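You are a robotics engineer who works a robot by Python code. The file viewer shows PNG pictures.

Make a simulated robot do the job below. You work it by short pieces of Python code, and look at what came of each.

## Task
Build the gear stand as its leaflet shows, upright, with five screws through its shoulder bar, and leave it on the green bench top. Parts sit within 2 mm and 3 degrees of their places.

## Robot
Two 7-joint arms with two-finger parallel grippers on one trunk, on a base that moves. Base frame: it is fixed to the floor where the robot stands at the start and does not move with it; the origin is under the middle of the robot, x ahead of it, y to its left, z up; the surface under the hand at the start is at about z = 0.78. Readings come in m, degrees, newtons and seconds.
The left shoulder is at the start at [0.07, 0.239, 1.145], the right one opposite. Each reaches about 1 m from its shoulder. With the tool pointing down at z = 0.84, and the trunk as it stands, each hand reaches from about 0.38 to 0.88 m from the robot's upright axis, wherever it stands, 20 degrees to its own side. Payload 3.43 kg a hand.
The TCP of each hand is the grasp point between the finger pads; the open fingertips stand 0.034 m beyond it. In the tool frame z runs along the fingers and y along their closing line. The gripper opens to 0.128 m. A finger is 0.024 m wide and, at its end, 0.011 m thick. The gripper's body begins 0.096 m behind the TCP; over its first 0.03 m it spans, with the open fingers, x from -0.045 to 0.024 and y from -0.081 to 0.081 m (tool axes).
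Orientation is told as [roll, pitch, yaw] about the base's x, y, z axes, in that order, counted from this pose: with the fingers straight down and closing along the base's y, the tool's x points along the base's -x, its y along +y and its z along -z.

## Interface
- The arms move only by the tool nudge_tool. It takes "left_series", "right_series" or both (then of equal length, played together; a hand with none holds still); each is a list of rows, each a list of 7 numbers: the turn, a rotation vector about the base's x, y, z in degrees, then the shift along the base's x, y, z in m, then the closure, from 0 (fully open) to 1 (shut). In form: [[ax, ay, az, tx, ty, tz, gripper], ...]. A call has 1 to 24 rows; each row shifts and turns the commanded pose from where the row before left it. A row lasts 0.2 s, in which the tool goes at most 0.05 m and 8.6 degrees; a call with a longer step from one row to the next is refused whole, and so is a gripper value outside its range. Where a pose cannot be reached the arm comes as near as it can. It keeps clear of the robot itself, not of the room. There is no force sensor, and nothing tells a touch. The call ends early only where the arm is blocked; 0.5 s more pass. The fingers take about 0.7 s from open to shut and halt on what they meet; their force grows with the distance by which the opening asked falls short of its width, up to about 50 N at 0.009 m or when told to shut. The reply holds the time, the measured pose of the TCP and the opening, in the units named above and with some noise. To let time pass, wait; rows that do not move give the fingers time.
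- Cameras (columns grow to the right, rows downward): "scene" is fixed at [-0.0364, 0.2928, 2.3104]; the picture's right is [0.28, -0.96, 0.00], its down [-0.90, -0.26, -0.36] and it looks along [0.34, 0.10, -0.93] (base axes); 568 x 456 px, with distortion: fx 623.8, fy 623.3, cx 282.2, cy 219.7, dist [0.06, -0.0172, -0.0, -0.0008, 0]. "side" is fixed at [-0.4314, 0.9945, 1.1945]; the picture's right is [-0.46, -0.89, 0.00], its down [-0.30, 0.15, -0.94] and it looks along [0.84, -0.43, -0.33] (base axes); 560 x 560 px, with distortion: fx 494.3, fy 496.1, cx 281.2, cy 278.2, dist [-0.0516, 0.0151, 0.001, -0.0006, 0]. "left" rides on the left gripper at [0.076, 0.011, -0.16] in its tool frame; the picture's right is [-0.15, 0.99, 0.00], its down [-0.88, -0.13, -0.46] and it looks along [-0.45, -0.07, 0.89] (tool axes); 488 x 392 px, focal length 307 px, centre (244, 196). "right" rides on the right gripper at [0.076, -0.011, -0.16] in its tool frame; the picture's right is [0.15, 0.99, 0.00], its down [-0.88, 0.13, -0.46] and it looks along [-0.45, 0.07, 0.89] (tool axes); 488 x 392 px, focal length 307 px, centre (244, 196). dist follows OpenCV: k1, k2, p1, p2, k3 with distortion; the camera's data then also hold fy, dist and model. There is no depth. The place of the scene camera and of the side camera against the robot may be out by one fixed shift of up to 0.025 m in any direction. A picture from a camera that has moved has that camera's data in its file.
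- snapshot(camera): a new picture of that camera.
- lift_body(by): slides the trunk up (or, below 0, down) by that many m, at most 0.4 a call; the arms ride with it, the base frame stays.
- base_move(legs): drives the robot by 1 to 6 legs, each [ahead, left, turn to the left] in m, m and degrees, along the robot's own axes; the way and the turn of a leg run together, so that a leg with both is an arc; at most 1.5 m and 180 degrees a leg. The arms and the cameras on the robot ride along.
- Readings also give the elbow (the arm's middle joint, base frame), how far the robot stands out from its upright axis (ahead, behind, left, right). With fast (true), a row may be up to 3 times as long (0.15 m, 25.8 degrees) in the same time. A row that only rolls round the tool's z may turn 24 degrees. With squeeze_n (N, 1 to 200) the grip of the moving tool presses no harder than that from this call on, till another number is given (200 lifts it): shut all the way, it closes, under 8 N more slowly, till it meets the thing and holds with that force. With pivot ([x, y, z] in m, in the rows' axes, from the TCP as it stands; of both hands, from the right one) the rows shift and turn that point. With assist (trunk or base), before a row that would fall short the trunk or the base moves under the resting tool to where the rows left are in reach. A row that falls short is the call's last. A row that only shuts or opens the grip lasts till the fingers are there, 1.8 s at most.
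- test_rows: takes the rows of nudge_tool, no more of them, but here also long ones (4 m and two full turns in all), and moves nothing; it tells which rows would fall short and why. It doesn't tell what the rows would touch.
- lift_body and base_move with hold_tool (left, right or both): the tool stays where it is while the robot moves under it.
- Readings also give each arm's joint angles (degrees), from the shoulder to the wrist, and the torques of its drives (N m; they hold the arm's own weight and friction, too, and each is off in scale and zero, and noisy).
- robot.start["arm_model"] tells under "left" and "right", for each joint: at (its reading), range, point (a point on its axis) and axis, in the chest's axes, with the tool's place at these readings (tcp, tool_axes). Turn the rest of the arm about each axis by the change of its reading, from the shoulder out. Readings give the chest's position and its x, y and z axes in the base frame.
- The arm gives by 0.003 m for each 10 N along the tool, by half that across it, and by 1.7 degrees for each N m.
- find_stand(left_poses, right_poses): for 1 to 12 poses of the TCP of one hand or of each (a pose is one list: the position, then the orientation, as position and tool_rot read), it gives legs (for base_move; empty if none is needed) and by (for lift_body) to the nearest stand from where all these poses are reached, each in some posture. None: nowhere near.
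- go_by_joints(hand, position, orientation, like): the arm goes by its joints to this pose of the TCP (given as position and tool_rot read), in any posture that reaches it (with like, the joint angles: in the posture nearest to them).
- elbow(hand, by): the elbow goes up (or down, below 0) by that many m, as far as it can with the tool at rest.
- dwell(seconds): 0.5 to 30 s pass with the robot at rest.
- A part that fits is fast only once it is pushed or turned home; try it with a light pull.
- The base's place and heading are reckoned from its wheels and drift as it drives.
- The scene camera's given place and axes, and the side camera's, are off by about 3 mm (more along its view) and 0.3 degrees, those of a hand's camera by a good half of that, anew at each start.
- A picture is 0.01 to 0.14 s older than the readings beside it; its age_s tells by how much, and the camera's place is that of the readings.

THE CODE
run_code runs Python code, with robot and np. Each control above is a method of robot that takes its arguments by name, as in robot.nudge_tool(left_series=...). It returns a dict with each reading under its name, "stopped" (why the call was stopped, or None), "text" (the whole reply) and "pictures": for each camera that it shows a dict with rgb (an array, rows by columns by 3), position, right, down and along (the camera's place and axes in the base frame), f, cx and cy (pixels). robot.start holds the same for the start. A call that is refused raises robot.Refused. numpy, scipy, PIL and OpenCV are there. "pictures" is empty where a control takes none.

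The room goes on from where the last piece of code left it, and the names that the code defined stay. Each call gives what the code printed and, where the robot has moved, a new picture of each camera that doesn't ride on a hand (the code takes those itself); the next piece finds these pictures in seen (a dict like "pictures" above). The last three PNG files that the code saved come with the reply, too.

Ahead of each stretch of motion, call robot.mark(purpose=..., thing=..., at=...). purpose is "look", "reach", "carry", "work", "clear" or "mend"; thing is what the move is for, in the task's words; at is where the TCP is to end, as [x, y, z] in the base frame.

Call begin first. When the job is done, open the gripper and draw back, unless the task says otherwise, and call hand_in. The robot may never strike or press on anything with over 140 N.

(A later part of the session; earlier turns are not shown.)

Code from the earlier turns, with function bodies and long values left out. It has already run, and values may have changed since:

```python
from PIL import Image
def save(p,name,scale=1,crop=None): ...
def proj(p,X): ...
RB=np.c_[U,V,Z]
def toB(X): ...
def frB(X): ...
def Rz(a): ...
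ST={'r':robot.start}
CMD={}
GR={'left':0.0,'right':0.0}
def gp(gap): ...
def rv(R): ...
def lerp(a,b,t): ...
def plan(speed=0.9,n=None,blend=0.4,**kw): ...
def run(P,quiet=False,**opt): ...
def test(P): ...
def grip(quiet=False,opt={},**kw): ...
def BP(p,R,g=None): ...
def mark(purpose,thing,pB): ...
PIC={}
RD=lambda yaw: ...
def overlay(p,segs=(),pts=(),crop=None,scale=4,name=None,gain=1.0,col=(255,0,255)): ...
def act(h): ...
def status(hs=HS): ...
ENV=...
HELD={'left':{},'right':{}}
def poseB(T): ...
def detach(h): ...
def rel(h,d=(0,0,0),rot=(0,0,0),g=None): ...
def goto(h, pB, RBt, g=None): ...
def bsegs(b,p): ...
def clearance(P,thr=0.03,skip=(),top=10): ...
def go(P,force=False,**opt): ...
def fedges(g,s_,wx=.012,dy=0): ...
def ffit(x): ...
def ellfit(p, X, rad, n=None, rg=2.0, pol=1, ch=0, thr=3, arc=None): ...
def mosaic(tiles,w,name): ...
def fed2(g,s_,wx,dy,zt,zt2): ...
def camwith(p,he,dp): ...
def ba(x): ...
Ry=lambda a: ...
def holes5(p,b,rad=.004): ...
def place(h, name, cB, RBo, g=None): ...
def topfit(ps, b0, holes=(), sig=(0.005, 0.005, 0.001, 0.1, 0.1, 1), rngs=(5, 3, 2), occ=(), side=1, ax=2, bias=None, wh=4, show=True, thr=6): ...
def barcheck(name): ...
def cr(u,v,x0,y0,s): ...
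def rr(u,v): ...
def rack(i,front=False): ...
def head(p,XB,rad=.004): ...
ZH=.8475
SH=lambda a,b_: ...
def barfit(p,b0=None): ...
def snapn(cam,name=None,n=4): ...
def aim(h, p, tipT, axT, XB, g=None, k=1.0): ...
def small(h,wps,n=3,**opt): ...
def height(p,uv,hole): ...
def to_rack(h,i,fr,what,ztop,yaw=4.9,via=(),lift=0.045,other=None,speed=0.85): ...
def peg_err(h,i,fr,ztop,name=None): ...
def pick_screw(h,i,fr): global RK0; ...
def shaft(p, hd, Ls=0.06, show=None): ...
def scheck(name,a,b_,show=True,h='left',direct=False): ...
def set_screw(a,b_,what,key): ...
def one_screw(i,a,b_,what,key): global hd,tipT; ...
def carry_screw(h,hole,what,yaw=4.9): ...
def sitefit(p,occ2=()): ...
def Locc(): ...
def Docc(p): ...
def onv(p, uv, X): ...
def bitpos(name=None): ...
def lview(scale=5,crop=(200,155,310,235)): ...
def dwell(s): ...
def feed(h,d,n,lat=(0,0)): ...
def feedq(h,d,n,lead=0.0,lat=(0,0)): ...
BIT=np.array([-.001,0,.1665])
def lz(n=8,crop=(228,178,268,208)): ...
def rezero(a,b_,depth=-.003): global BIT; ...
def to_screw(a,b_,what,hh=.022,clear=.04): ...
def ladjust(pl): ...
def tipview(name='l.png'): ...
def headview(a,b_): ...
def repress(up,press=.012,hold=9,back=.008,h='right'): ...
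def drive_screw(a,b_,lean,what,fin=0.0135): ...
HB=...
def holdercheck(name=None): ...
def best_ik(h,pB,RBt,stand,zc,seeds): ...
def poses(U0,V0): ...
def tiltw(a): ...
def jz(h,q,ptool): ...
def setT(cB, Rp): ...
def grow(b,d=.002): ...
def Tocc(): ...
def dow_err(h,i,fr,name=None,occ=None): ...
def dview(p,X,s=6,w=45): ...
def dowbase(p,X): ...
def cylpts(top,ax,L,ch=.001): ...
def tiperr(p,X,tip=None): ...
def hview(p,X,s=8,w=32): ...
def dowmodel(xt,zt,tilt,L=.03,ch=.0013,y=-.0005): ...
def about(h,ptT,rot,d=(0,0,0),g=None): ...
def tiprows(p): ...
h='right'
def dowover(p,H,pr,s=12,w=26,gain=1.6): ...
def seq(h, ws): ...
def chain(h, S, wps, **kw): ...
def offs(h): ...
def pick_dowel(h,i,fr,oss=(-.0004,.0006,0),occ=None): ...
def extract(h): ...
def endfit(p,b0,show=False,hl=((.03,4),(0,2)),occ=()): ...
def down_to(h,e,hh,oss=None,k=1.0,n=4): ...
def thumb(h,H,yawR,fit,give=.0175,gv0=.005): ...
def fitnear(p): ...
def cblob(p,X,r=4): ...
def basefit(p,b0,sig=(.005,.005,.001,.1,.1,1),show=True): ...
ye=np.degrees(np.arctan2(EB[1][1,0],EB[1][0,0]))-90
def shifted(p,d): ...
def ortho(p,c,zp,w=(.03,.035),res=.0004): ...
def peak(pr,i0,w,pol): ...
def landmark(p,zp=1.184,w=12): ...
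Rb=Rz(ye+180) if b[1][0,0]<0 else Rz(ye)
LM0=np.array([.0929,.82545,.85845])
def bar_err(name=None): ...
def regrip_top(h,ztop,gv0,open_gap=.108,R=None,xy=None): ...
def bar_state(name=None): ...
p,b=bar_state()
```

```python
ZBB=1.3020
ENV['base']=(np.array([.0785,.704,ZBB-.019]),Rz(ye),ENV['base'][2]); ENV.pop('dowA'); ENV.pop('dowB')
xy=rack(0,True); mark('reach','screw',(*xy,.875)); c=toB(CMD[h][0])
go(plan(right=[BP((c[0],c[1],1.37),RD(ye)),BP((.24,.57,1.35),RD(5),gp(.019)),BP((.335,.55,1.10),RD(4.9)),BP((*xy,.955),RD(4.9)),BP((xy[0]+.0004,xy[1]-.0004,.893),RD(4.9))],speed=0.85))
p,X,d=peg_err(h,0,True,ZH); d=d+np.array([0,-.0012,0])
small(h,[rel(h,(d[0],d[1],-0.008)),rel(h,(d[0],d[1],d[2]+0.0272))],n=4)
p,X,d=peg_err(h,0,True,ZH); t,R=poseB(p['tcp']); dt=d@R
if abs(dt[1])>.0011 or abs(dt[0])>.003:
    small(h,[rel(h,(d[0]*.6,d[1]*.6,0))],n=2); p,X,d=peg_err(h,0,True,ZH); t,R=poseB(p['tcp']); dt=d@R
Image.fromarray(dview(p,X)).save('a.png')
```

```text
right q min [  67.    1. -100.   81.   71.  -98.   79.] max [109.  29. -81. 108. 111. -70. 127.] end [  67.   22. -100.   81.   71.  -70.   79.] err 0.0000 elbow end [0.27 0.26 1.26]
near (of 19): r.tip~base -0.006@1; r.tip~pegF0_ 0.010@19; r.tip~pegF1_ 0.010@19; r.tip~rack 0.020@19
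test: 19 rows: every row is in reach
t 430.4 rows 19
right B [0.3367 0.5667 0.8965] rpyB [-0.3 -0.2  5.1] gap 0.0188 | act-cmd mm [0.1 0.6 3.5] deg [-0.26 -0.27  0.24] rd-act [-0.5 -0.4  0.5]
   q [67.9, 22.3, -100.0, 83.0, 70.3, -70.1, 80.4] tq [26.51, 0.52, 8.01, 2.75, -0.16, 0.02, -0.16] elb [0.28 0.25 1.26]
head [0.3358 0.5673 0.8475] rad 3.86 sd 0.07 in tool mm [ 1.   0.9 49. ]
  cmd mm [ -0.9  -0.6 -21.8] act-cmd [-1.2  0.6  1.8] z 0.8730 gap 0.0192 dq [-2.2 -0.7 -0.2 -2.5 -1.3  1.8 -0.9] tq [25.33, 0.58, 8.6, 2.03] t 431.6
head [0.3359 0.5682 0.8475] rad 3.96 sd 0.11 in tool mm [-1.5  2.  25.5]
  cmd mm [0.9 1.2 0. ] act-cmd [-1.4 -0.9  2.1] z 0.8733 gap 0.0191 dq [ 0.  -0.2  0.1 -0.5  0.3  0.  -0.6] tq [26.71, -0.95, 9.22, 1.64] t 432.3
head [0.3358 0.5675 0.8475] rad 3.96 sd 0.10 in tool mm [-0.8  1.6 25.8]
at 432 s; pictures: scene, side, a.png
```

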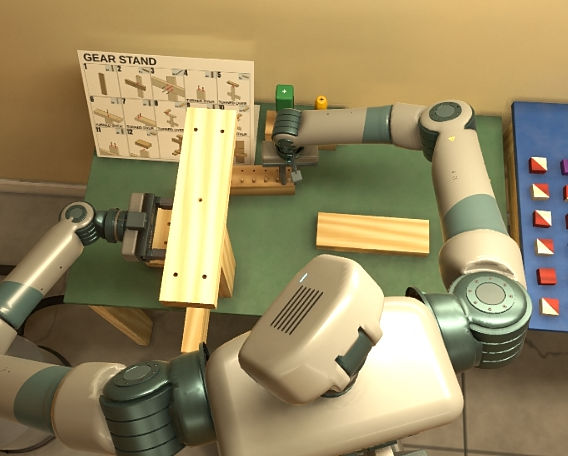

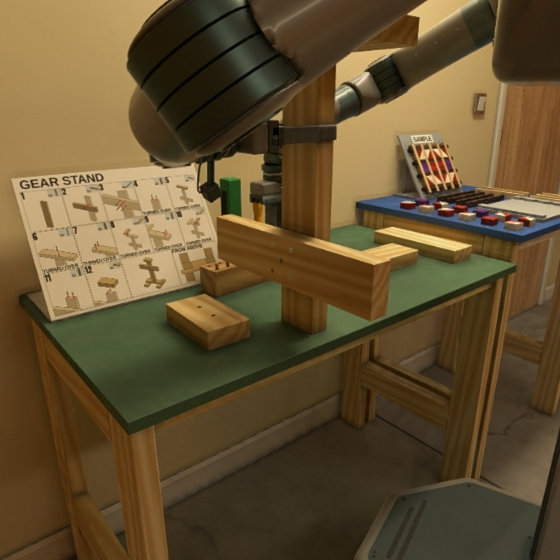

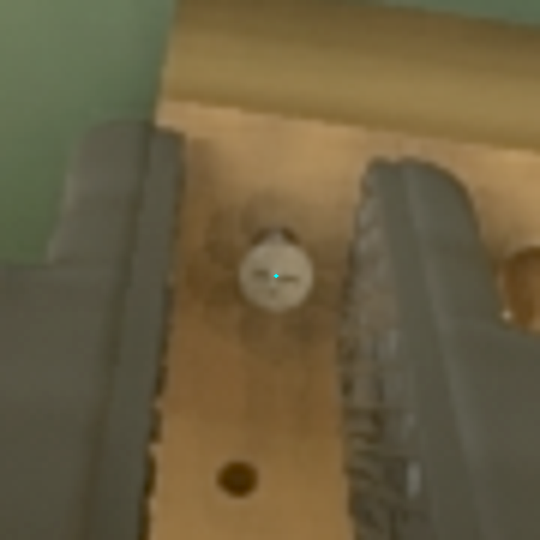

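```python
small(h,[rel(h,(0,.0006,.0018))],n=2); p,X,d=peg_err(h,0,True,ZH); t,R=poseB(p['tcp']); dt=d@R
assert abs(dt[1])<.0015
grip(quiet=True,opt=dict(squeeze_n=20),right=1.0); print('gap',ST['r']['right_finger_gap']); ENV.pop('pegF0_',None)
assert .005<ST['r']['right_finger_gap']<.008
HD=np.array([dt[0],0,dt[2]]); HELD[h]={'screw':(np.array([0,0,.057]),np.eye(3),np.array([.003,.003,.03]))}
bb=ENV['base']; H=bb[0]+[0,0,.019]; mark('carry','screw',H+[0,0,.05])
S=seq(h,[rel(h,(0,0,z)) for z in (.004,.012,.025,.042,.062)]); c=toB(S[-1][0])
go(chain(h,S,[BP(c+[0,0,.05],RD(4.9)),BP((.32,.56,1.2),RD(5)),BP((.2,.6,1.43),RD(5)),BP(H+[0,0,.145],RD(5)),BP(H+[0,0,.115],RD(5))],speed=.85))
p=snapn('right','R101',6); tip=shaft(p,HD); b=basefit(p,bb); H=b[0]+b[1]@[0,0,.019]; TIP=tip; e=tiperr(p,H); Image.fromarray(hview(p,H,10,40)).save('a.png')
```

```text
cmd mm [0.  0.6 1.8] act-cmd [-0.5  0.2  0.7] z 0.8738 gap 0.0193 dq [ 0.  -0.1  0.   0.1 -0.2 -0.1  0.4] tq [26.91, 0.45, 8.83, 2.17] t 433.1
head [0.3365 0.5669 0.8475] rad 3.99 sd 0.07 in tool mm [-0.3 -0.5 26.3]
gap 0.0063
right q min [  66.    1. -100.   79.   70. -103.   78.] max [114.  28. -76. 106. 117. -68. 119.] end [113.   1. -77. 101. 115. -98. 119.] err 0.0001 elbow end [0.24 0.41 1.59]
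near (of 23): r.screw~rack -0.018@1; r.tip~rack 0.004@1; r.screw~bench 0.010@1; r.tip~pegF1_ 0.011@1; r.screw~pegF1_ 0.020@1; r.screw~base 0.028@23
test: 23 rows: every row is in reach
t 439.2 rows 23
right B [0.076  0.703  1.4183] rpyB [-0.3  0.1  4.9] gap 0.0063 | act-cmd mm [-2.5 -1.   1.3] deg [-0.34  0.07 -0.07] rd-act [-0.7 -0.8  0.1]
   q [116.4, 1.5, -80.1, 101.7, 118.0, -94.3, 117.9] tq [21.6, 3.56, 9.4, -3.87, -0.07, 0.05, -0.04] elb [0.23 0.4  1.62]
tip in tool mm [-0.3 -0.1 86.3] score 188
  csk r 2.71 sd 0.52
face [0.0773 0.7033 1.2833] d mm [-1.2 -0.7  0.3] deg [ 0.02  0.02 -0.04] bias 0.28 med px 0.03 edges [(0, 62), (2, 87)]
  hole - tip mm [  1.1   0.9 -29.7] tilt [-0.07 -0.34]
at 439 s; pictures: scene, side, a.png
```

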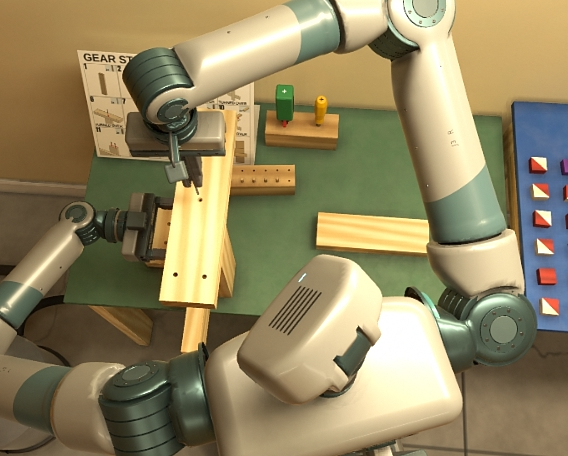

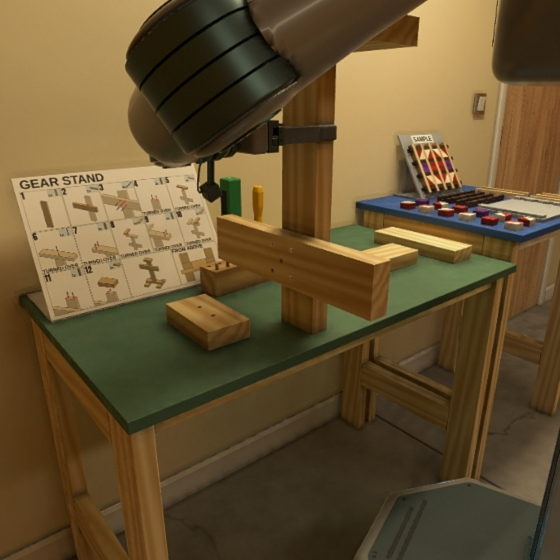

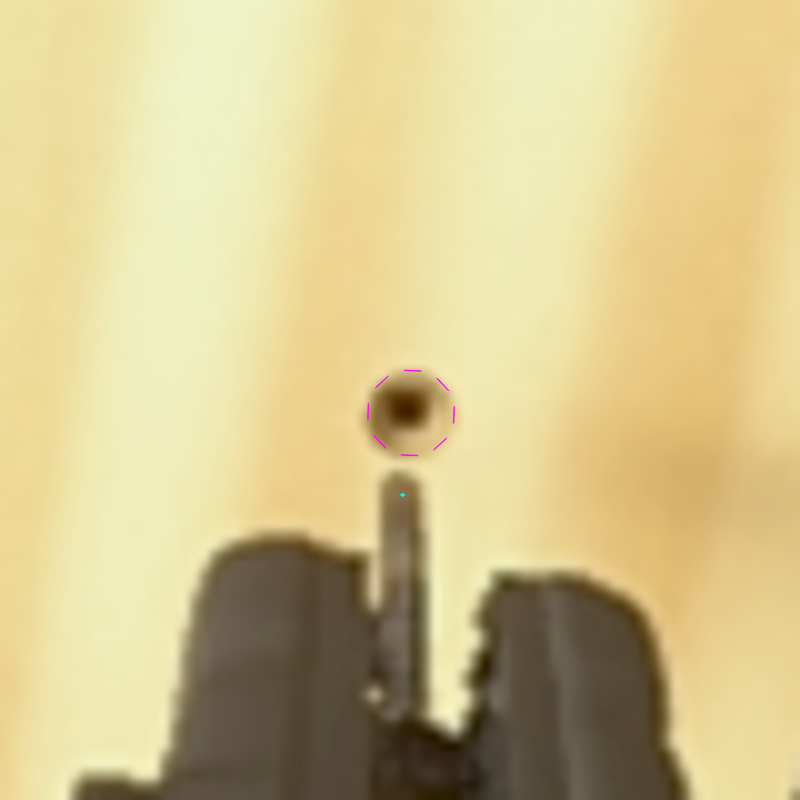

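```python
e=e+[.0003,-.0003,0]
down_to(h,e,.004,oss=(-.0006,.0002,0))
p=snapn('right','R102',4); b=topfit([p],b,sig=(.0003,.004,.0005,.1,.1,.5)); H=b[0]+b[1]@[0,0,.019]; e=tiperr(p,H); Image.fromarray(hview(p,H,16,24)).save('a.png')
```

```text
cmd mm [  0.1  -0.2 -25.7] act-cmd [-1.4  1.3  0.3] z 1.3915 gap 0.0063 dq [-1.9  0.  -1.6  2.1 -2.2  1.9  1. ] tq [21.75, 3.76, 8.93, -3.03] t 440.4
face [0.0773 0.7048 1.2831] d mm [-0.   1.5 -0.2] deg [-0.   -0.    0.05] bias 0.18 med px 0.03 edges [(0, 66), (2, 86)]
  hole - tip mm [-0.1  0.2 -3.1] tilt [-0.1  -0.28]
at 440 s; pictures: scene, side, a.png
```

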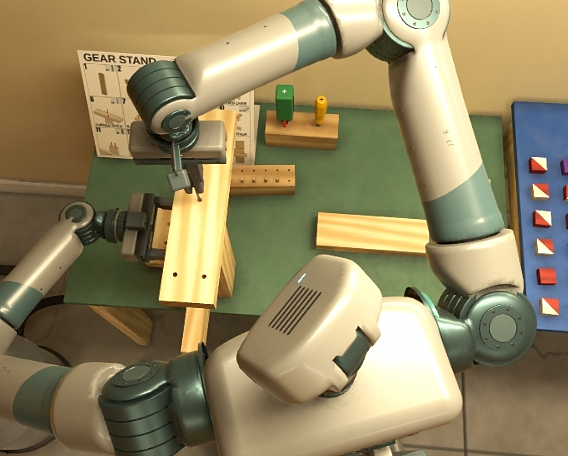

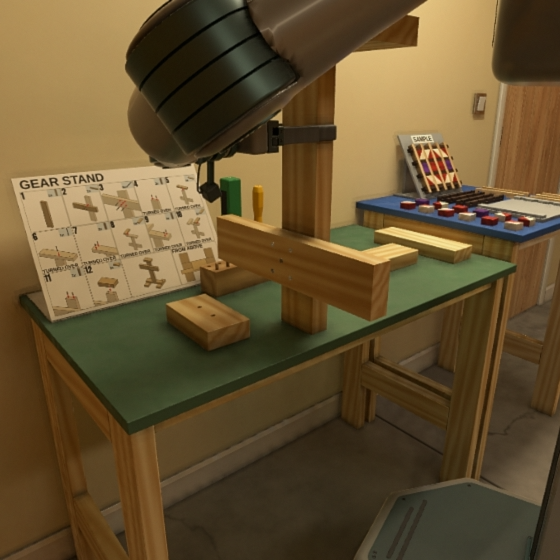

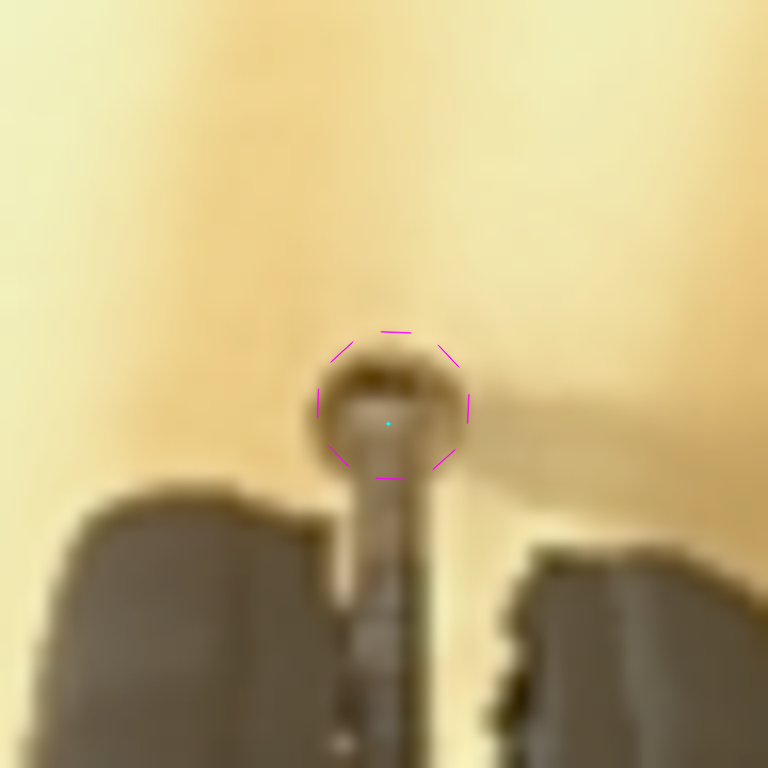

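```python
o0=offs(h)[2]
small(h,[rel(h,(.0005,0,-.002)),rel(h,(.0005,0,-.012))],n=4); gv=offs(h)[2]-o0; assert gv<.002
small(h,[rel(h,(0,0,-.029))],n=5)
p=snapn('right','R103',4); Image.fromarray(hview(p,H+[.0007,0,0],12)).save('a.png')
```

```text
cmd mm [  0.5   0.  -12. ] act-cmd [-1.2 -0.6  2.8] z 1.3820 gap 0.0063 dq [-0.8  0.3 -0.6  1.  -0.9  0.8  0.5] tq [21.58, 2.39, 7.78, -2.88] t 441.7
Traceback (most recent call last):
  File "code153", line 3, in <module>
    small(h,[rel(h,(.0005,0,-.002)),rel(h,(.0005,0,-.012))],n=4); gv=offs(h)[2]-o0; assert gv<.002
                                                                                           ^^^^^^^
AssertionError
at 442 s; pictures: scene, side
```

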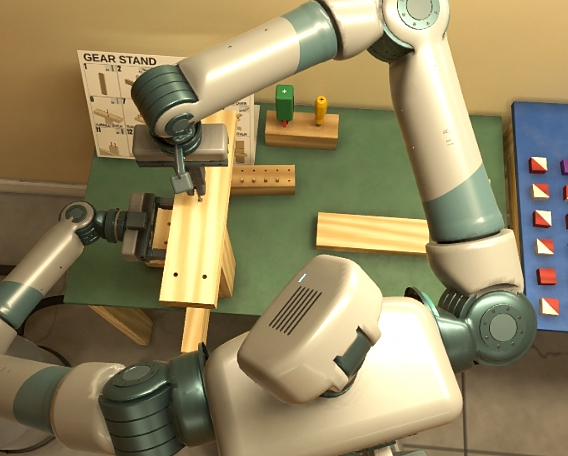

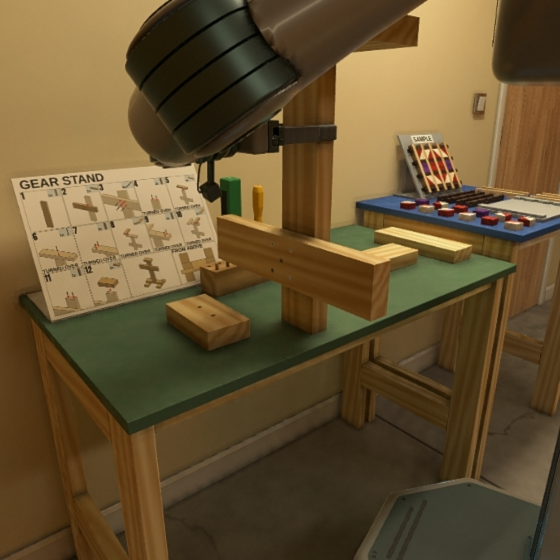

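```python
p=snapn('right','R103',4); b=topfit([p],b,sig=(.0003,.004,.0005,.1,.1,.5)); H=b[0]+b[1]@[0,0,.019]+[.0007,0,0]; e=tiperr(p,H)
mosaic([overlay(PIC[k],crop=(224,115,264,185),scale=10,gain=1.3) for k in ('R101','R102','R103')],3,'a.png')
```

```text
face [0.0773 0.7035 1.2832] d mm [ 0.  -1.3  0.1] deg [0.   0.01 0.08] bias 0.28 med px 0.03 edges [(0, 67), (2, 87)]
  hole - tip mm [-0.   0.7  6.5] tilt [-0.11 -0.19]
at 442 s; pictures: a.png
```

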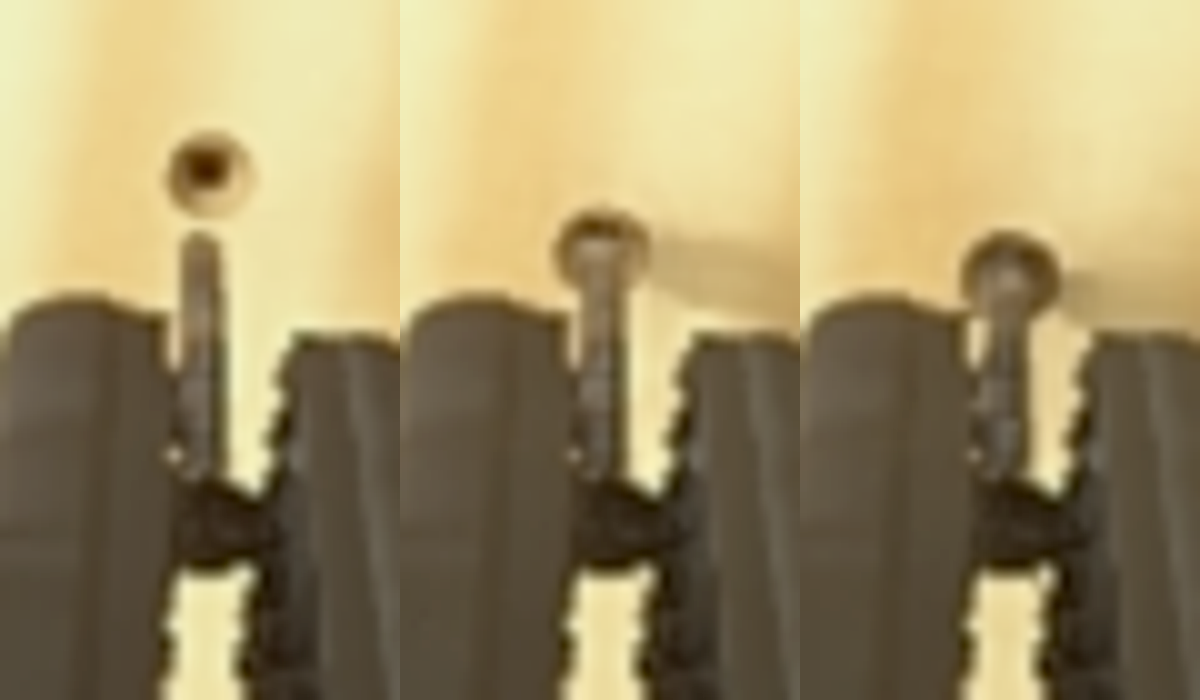

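```python
small(h,[rel(h,(0,.0005,-.012))],n=3); gv=offs(h)[2]; assert gv<.0045
z=act(h)[0][2]; rest=z-(H[2]+.022+HD[2])
small(h,[rel(h,(0,0,-rest))],n=4)
p=snapn('right','R104',4); mosaic([overlay(PIC[k],crop=(224,115,264,185),scale=10,gain=1.3) for k in ('R103','R104')],2,'a.png')
```

```text
cmd mm [ -0.    0.5 -12. ] act-cmd [-1.3  0.3  1.2] z 1.3685 gap 0.0063 dq [-1.  -0.2 -0.9  0.8 -1.2  0.8  0.5] tq [22.14, 3.22, 9.14, -2.14] t 442.7
  cmd mm [  0.   0. -18.] act-cmd [-0.4  0.1  0.7] z 1.3500 gap 0.0063 dq [-1.4 -0.1 -1.3  1.2 -1.6  1.3  0.7] tq [22.19, 3.03, 9.4, -2.28] t 443.9
at 444 s; pictures: scene, side, a.png
```

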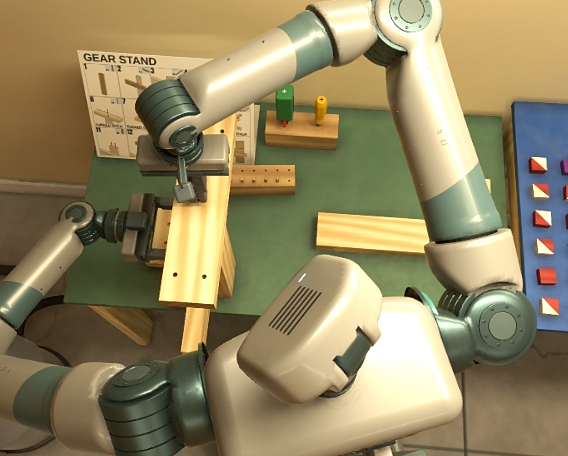

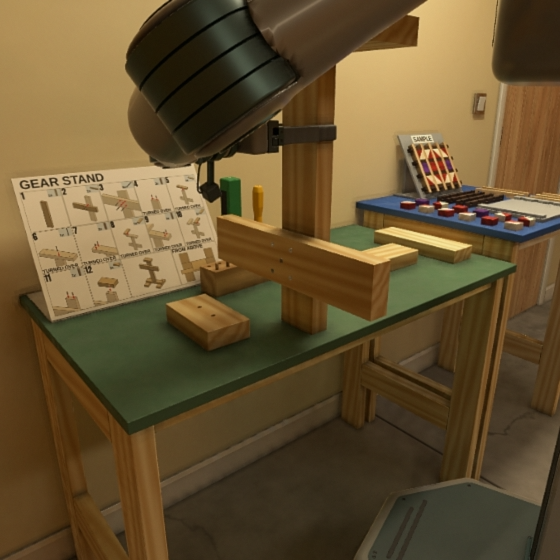

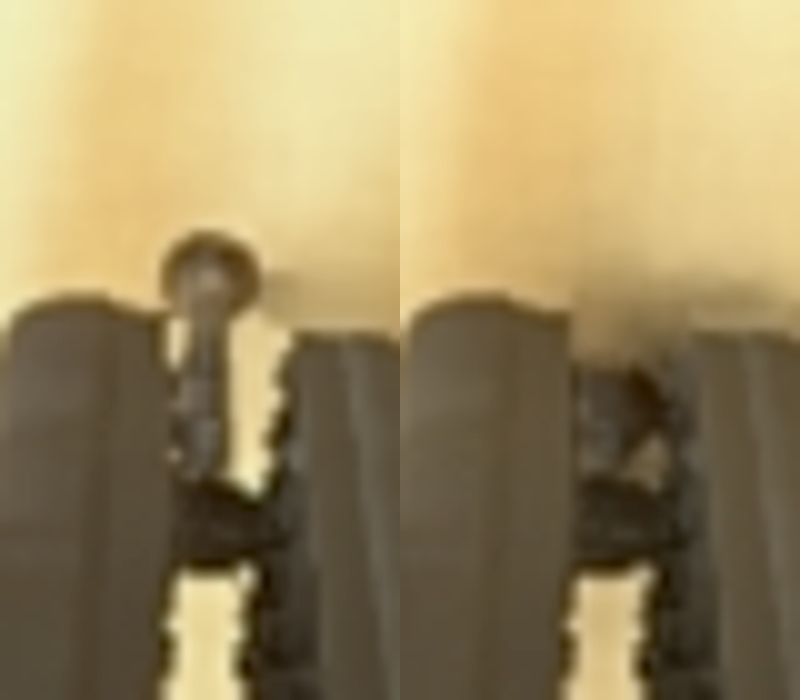

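```python
mark('clear','screw',H+[0,0,.08])
grip(quiet=True,opt=dict(squeeze_n=200),right=gp(.03)); HELD[h]={}
p=snapn('right','R105',6); b=topfit([p],b,sig=(.0003,.004,.0005,.1,.1,.5)); l=landmark(p)-LM0
Hh=b[0]+[.0007,0,.019+.0217]; u0=proj(p,frB(Hh))[0]
e_=ellfit(p,frB(Hh),.004,ch=2,pol=-1,rg=2.5,thr=2); e2=ellfit(p,frB(Hh),.004,ch=0,pol=1,rg=2.5,thr=2)
for x in (e_,e2):
    if x is not None: print(toB(x[2]).round(4),'r %.2f sd %.2f'%(x[1]*1000,x[3]*1000))
print('landmark',(l*1000).round(1),'bar',b[0])
Image.fromarray(hview(p,Hh,16,24)).save('a.png')
```

```text
face [0.0773 0.7045 1.2829] d mm [-0.   1.  -0.3] deg [-0.   -0.01  0.07] bias 0.16 med px 0.04 edges [(0, 56), (2, 56)]
[0.0783 0.7045 1.3236] r 3.51 sd 0.33
[0.077  0.7058 1.3236] r 4.43 sd 0.68
landmark [-1.1  0.4  0.5] bar [0.0773 0.7045 1.2829]
at 444 s; pictures: scene, side, a.png
```

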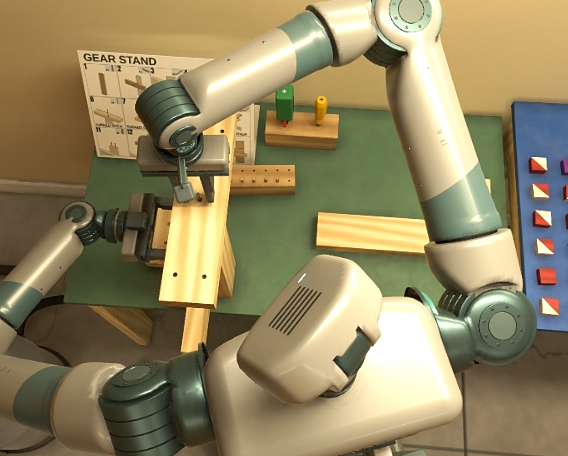

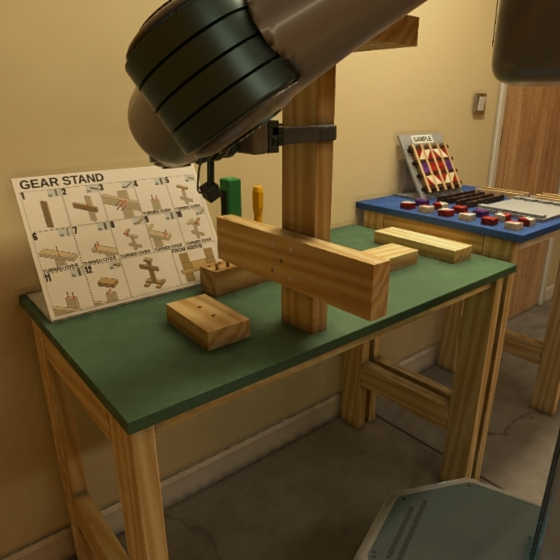

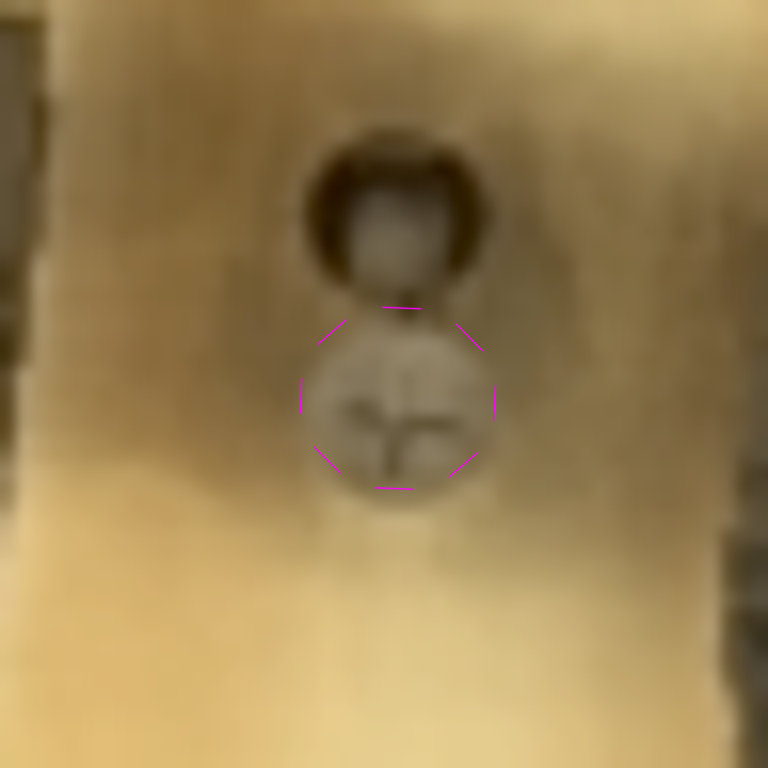

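```python
HEADL=np.array([.0794,.7040,ZBB+.0217])
ENV['screw6']=(np.array([.0785,.704,ZBB+.011]),np.eye(3),np.array([.004,.004,.011]))
mark('reach','powered driver',(.4945,.589,.957)); c=toB(CMD[h][0])
go(plan(right=[BP((c[0],c[1],1.40),RD(5)),BP((.25,.56,1.37),RD(3),gp(.08)),BP((.375,.56,1.12),RD(0)),BP((.39,.589,.98),RD(0)),BP((.435,.589,.958),RD(0))],speed=0.85))
p,hb_,e=holdercheck('R106'); print(hb_[0]); save(p,'a.png',2)
```

```text
right q min [  75.    1. -100.   64.   81.  -97.   69.] max [114.  28. -82. 108. 116. -72. 120.] end [ 75.  17. -99.  64.  83. -72.  69.] err 0.0000 elbow end [0.29 0.3  1.3 ]
near (of 19): r.tip~screw6 0.016@1
test: 19 rows: every row is in reach
t 448.9 rows 19
right B [0.4366 0.5879 0.9573] rpyB [-0.2  0.   0.5] gap 0.0796 | act-cmd mm [ 1.6 -1.1 -0.7] deg [-0.21  0.01  0.45] rd-act [-0.3  0.6  0.5]
   q [75.1, 17.1, -99.8, 64.4, 82.6, -71.3, 68.7] tq [30.72, -0.02, 8.45, 1.13, -0.17, 0.04, -0.05] elb [0.29 0.3  1.31]
Traceback (most recent call last):
  File "code157", line 6, in <module>
    p,hb_,e=holdercheck('R106'); print(hb_[0]); save(p,'a.png',2)
            ~~~~~~~~~~~^^^^^^^^
  File "code92", line 6, in holdercheck
    p=snapn('right',name,3); t,R=poseB(p['tcp']); hb=topfit([p],HB,sig=(.005,.005,.001,.1,.1,2),rngs=(5,3,2),occ=[ENV['yellow']]+Docc(p)+[(t+R@[.022,0,.06],R,np.array([.014,.007,.012]))])
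                                                                                                                                 ~~~~^^^
  File "code74", line 8, in Docc
    def Docc(p): b=heldB('right',poseB(p['tcp']))['green']; return [(b[0],b[1],b[2]+.004)]
                   ~~~~~~~~~~~~~~~~~~~~~~~~~~~~~~^^^^^^^^^
KeyError: 'green'
at 449 s; pictures: scene, side
```

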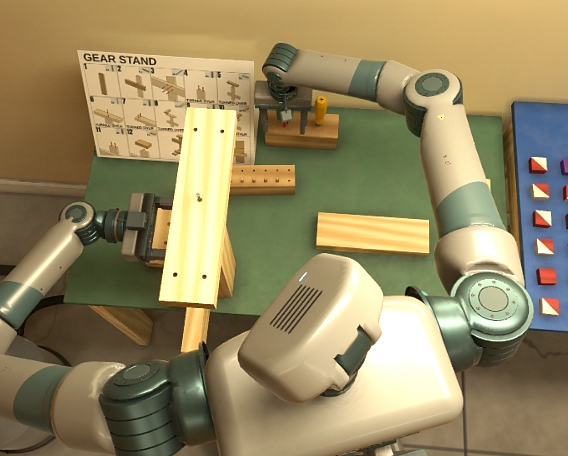

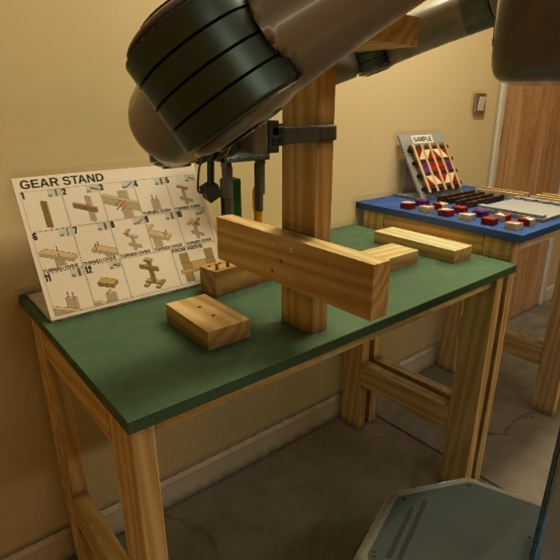

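```python
p=snapn('right','R106',4); t,R=poseB(p['tcp'])
hb_=topfit([p],HB,sig=(.005,.005,.001,.1,.1,2),rngs=(5,3,2),occ=[ENV['yellow'],grow(ENV['green'],.006),(np.array([.472,.589,.895]),np.eye(3),np.array([.016,.008,.014]))])
hole=hb_[0]+hb_[1]@[0,.0423,.035]; print(hole,HB[0]); print(BIT)
overlay(p,bsegs(hb_,p)+bsegs(ENV['green'],p),pts=[frB(hole)],crop=(90,60,400,300),scale=4,name='a.png',gain=1.3)
```

```text
face [0.4969 0.5453 0.815 ] d mm [ 0.8 -2.6 -0.1] deg [-0.    0.01  0.09] bias 0.19 med px 0.04 edges [(0, 19), (1, 54), (2, 24), (3, 9)]
[0.4967 0.5876 0.85  ] [0.4961 0.5478 0.8151]
[-0.0015  0.      0.1578]
at 449 s; pictures: a.png
```

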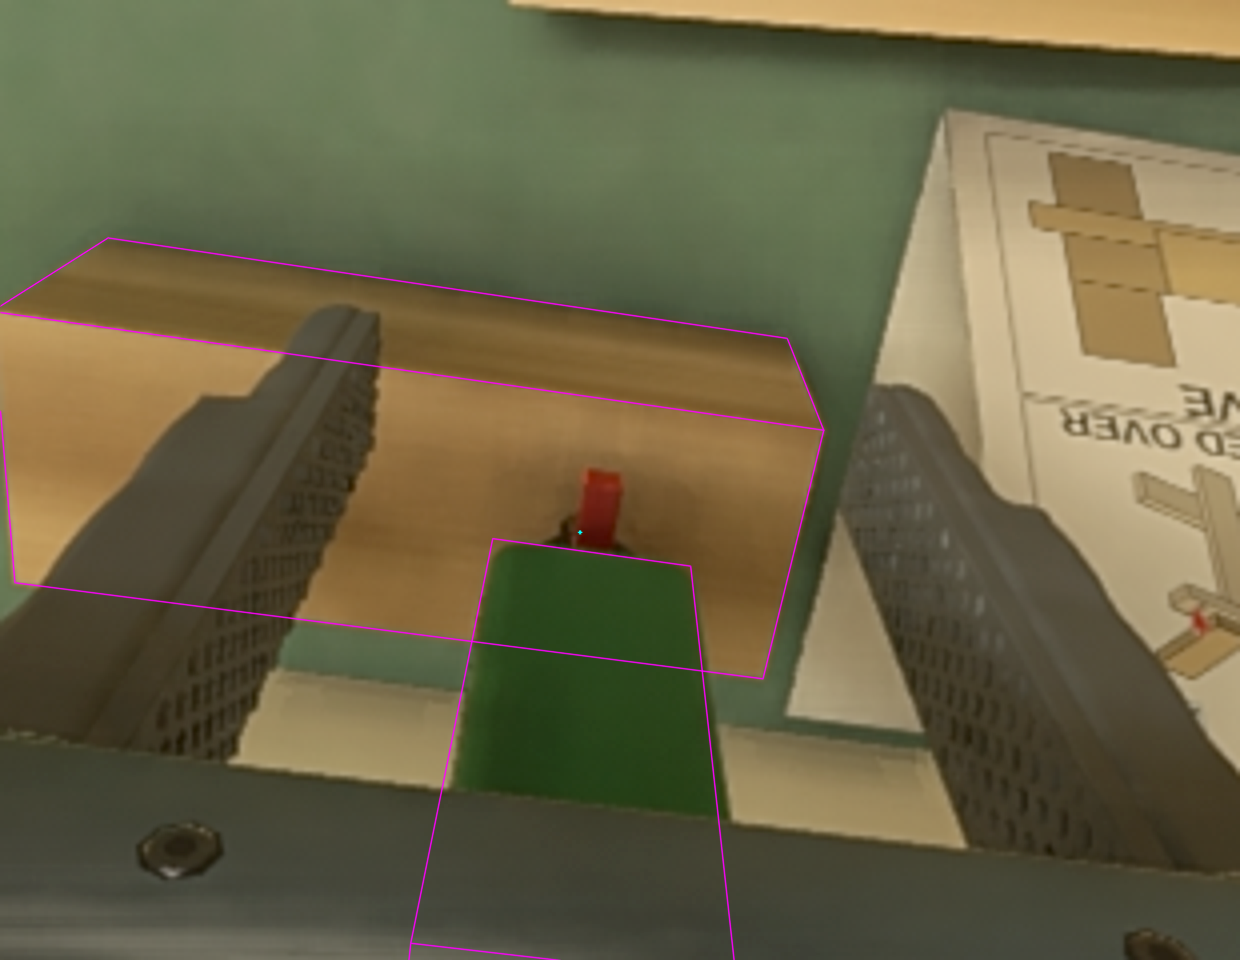

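```python
HB=hb_; ENV['holder']=hb_
small(h,[goto(h,(.4945,.5895,.957),RD(0))],n=4)
p=snapn('right','R107',4)
for k in ('R52','R53','R107'): print(k,poseB(PIC[k]['tcp'])[0].round(4),PIC[k]['gap'])
mosaic([overlay(PIC[k],crop=(170,90,320,290),scale=4,gain=1.6) for k in ('R52','R107')],2,'a.png')
```

```text
cmd mm [57.9  1.6 -0.3] act-cmd [1.3 0.7 1.2] z 0.9589 gap 0.0796 dq [ -0.7  -5.4   3.2 -18.1   2.8  -0.8 -12.6] tq [31.99, -0.02, 6.93, 1.28] t 450.1
R52 [0.4935 0.5911 0.9564] 0.0801
R53 [0.493  0.5918 0.9574] 0.0417
R107 [0.4942 0.5913 0.9589] 0.0796
at 450 s; pictures: scene, side, a.png
```

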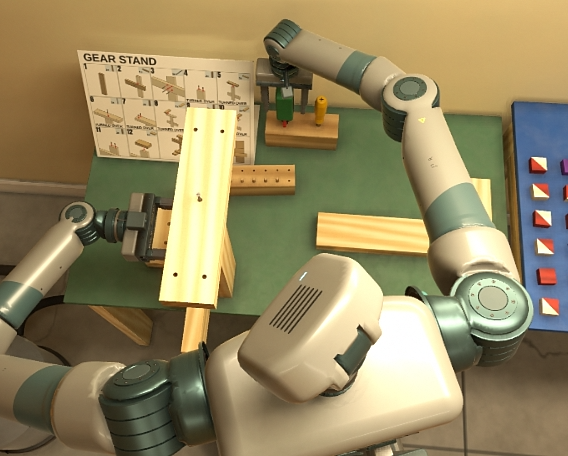

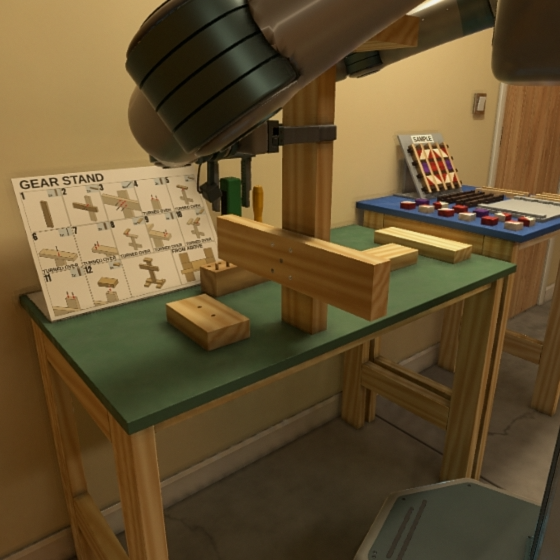

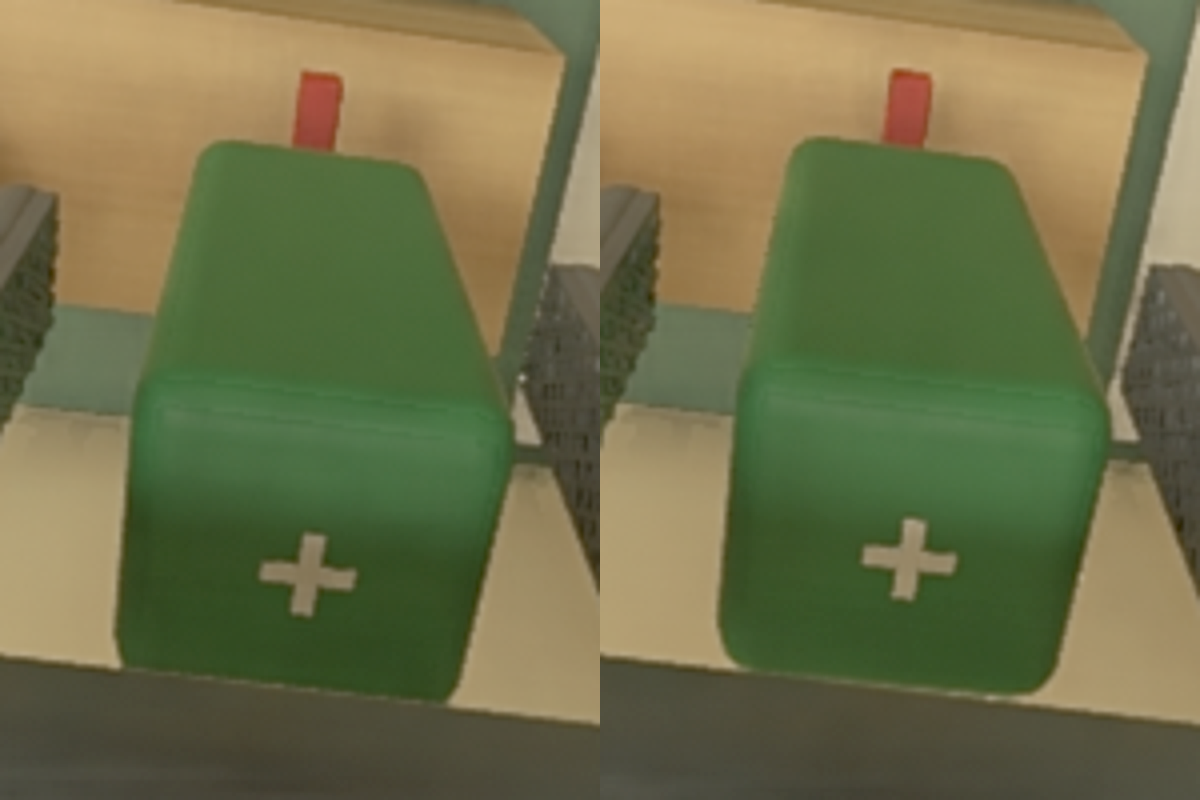

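```python
w=rel(h,(0.0003,-.0027,-.001)); run({h:[(CMD[h][0],CMD[h][1],GR[h]),(w[0],w[1],gp(.06)),(w[0],w[1],1.0)]})
p=snapn('right','R108',4); t,R=poseB(p['tcp'])
BIT=np.array([-.002,0,t[2]-.785]); print(BIT)
ENV.pop('green'); HELD[h]={'green':(np.array([-.0015,0,.003]),np.eye(3),np.array([.02,.02,.054])),'bit':(np.array([-.0015,0,.126]),np.eye(3),np.array([.003,.003,.046]))}
p,hb_,e=holdercheck(); print(hb_[0])
tg=np.array([.0785,.704,HEADL[2]+BIT[2]]); mark('carry','powered driver',tg)
S=seq(h,[rel(h,(0,0,z)) for z in (.005,.015,.032,.055,.08)]); c=toB(S[-1][0])
P=chain(h,S,[BP(c+[0,0,.05],RD(0)),BP((.41,.57,1.30),RD(3)),BP((.30,.58,1.53),RD(5)),BP(tg+[0,0,.05],RD(5)),BP(tg+[0,0,.022],RD(5))],speed=.8)
print(clearance(P),test(P))
```

```text
t 451.2 rows 2
right B [0.4949 0.5881 0.958 ] rpyB [ 0.2  0.2 -0.4] gap 0.0417 | act-cmd mm [1.7 0.1 1.3] deg [-0.04  0.16  0.05] rd-act [-0.9 -0.2  1. ]
   q [74.3, 11.8, -96.4, 45.8, 85.5, -72.2, 55.5] tq [29.5, 0.27, 6.42, 0.68, -0.16, -0.08, -0.08] elb [0.28 0.34 1.3 ]
[-0.002  0.     0.173]
face [0.497  0.5461 0.814 ] d mm [ 0.1  0.8 -1. ] deg [ 0.    0.   -0.01] bias 0.19 med px 0.03 edges [(0, 20), (1, 100), (2, 22), (3, 3)]
hole - tip mm [ 0.4 -0.1 64.1]
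[0.497  0.5461 0.814 ]
right q min [  74.    0.  -96.   44.   86. -111.   55.] max [126.  24. -76.  89. 126. -72. 111.] end [ 125.    0.  -77.   89.  125. -101.  111.] err 0.0000 elbow end [0.2  0.4  1.67]
near (of 27): r.bit~holder -0.034@2; r.bit~bench 0.010@1; r.body~leaflet 0.013@1; r.bit~screw6 0.023@27
test: 27 rows: every row is in reach
True True
at 451 s; pictures: scene, side
```

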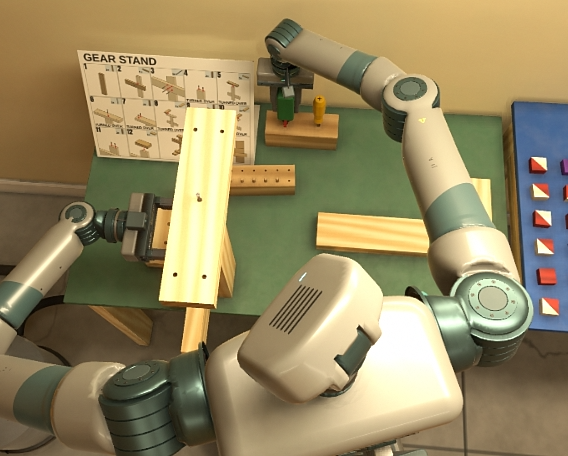

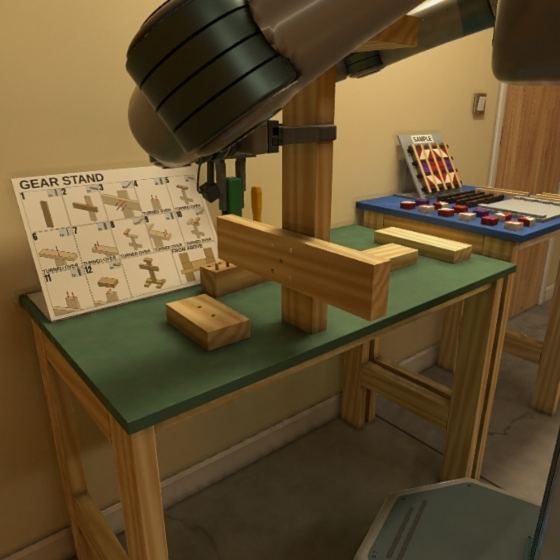

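```python
snapn('scene','S108',10)
P=chain(h,S,[BP(c+[0,0,.05],RD(0)),BP((.40,.57,1.26),RD(3)),BP((.21,.58,1.50),RD(5)),BP(tg+[0,0,.05],RD(5)),BP(tg+[0,0,.022],RD(5))],speed=.8)
go(P)
p=snapn('right','R109',6); save(p,'a.png',2)
ps=snapn('scene','S109',10); u0=proj(ps,frB((.0785,.704,1.33)))[0]; cp=(int(u0[0])-25,int(u0[1])-40,int(u0[0])+25,int(u0[1])+20)
mosaic([overlay(PIC[k],crop=cp,scale=12) for k in ('S108','S109')],2,'b.png')
mosaic([overlay(PIC[k],crop=(170,90,320,290),scale=4,gain=1.6) for k in ('R54','R108','R109')],3,'c.png')
```

```text
right q min [  74.    0.  -96.   44.   86. -106.   55.] max [125.  25. -76.  97. 126. -72. 111.] end [ 124.    0.  -77.   89.  125. -102.  111.] err 0.0000 elbow end [0.2  0.4  1.67]
near (of 26): r.bit~holder -0.034@2; r.bit~bench 0.010@1; r.body~leaflet 0.013@1; r.bit~screw6 0.023@26
test: 26 rows: every row is in reach
t 457.6 rows 26
right B [0.0775 0.7058 1.5202] rpyB [-0.2  0.2  5. ] gap 0.0417 | act-cmd mm [-1.   1.8  1.5] deg [-0.21  0.22  0.03] rd-act [-0.1 -1.2  0.6]
   q [128.2, 1.3, -80.8, 89.8, 128.7, -98.2, 108.9] tq [21.29, 5.56, 8.18, -5.68, -0.15, 0.13, -0.08] elb [0.19 0.39 1.69]
at 458 s; pictures: scene, side, a.png, b.png, c.png
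```

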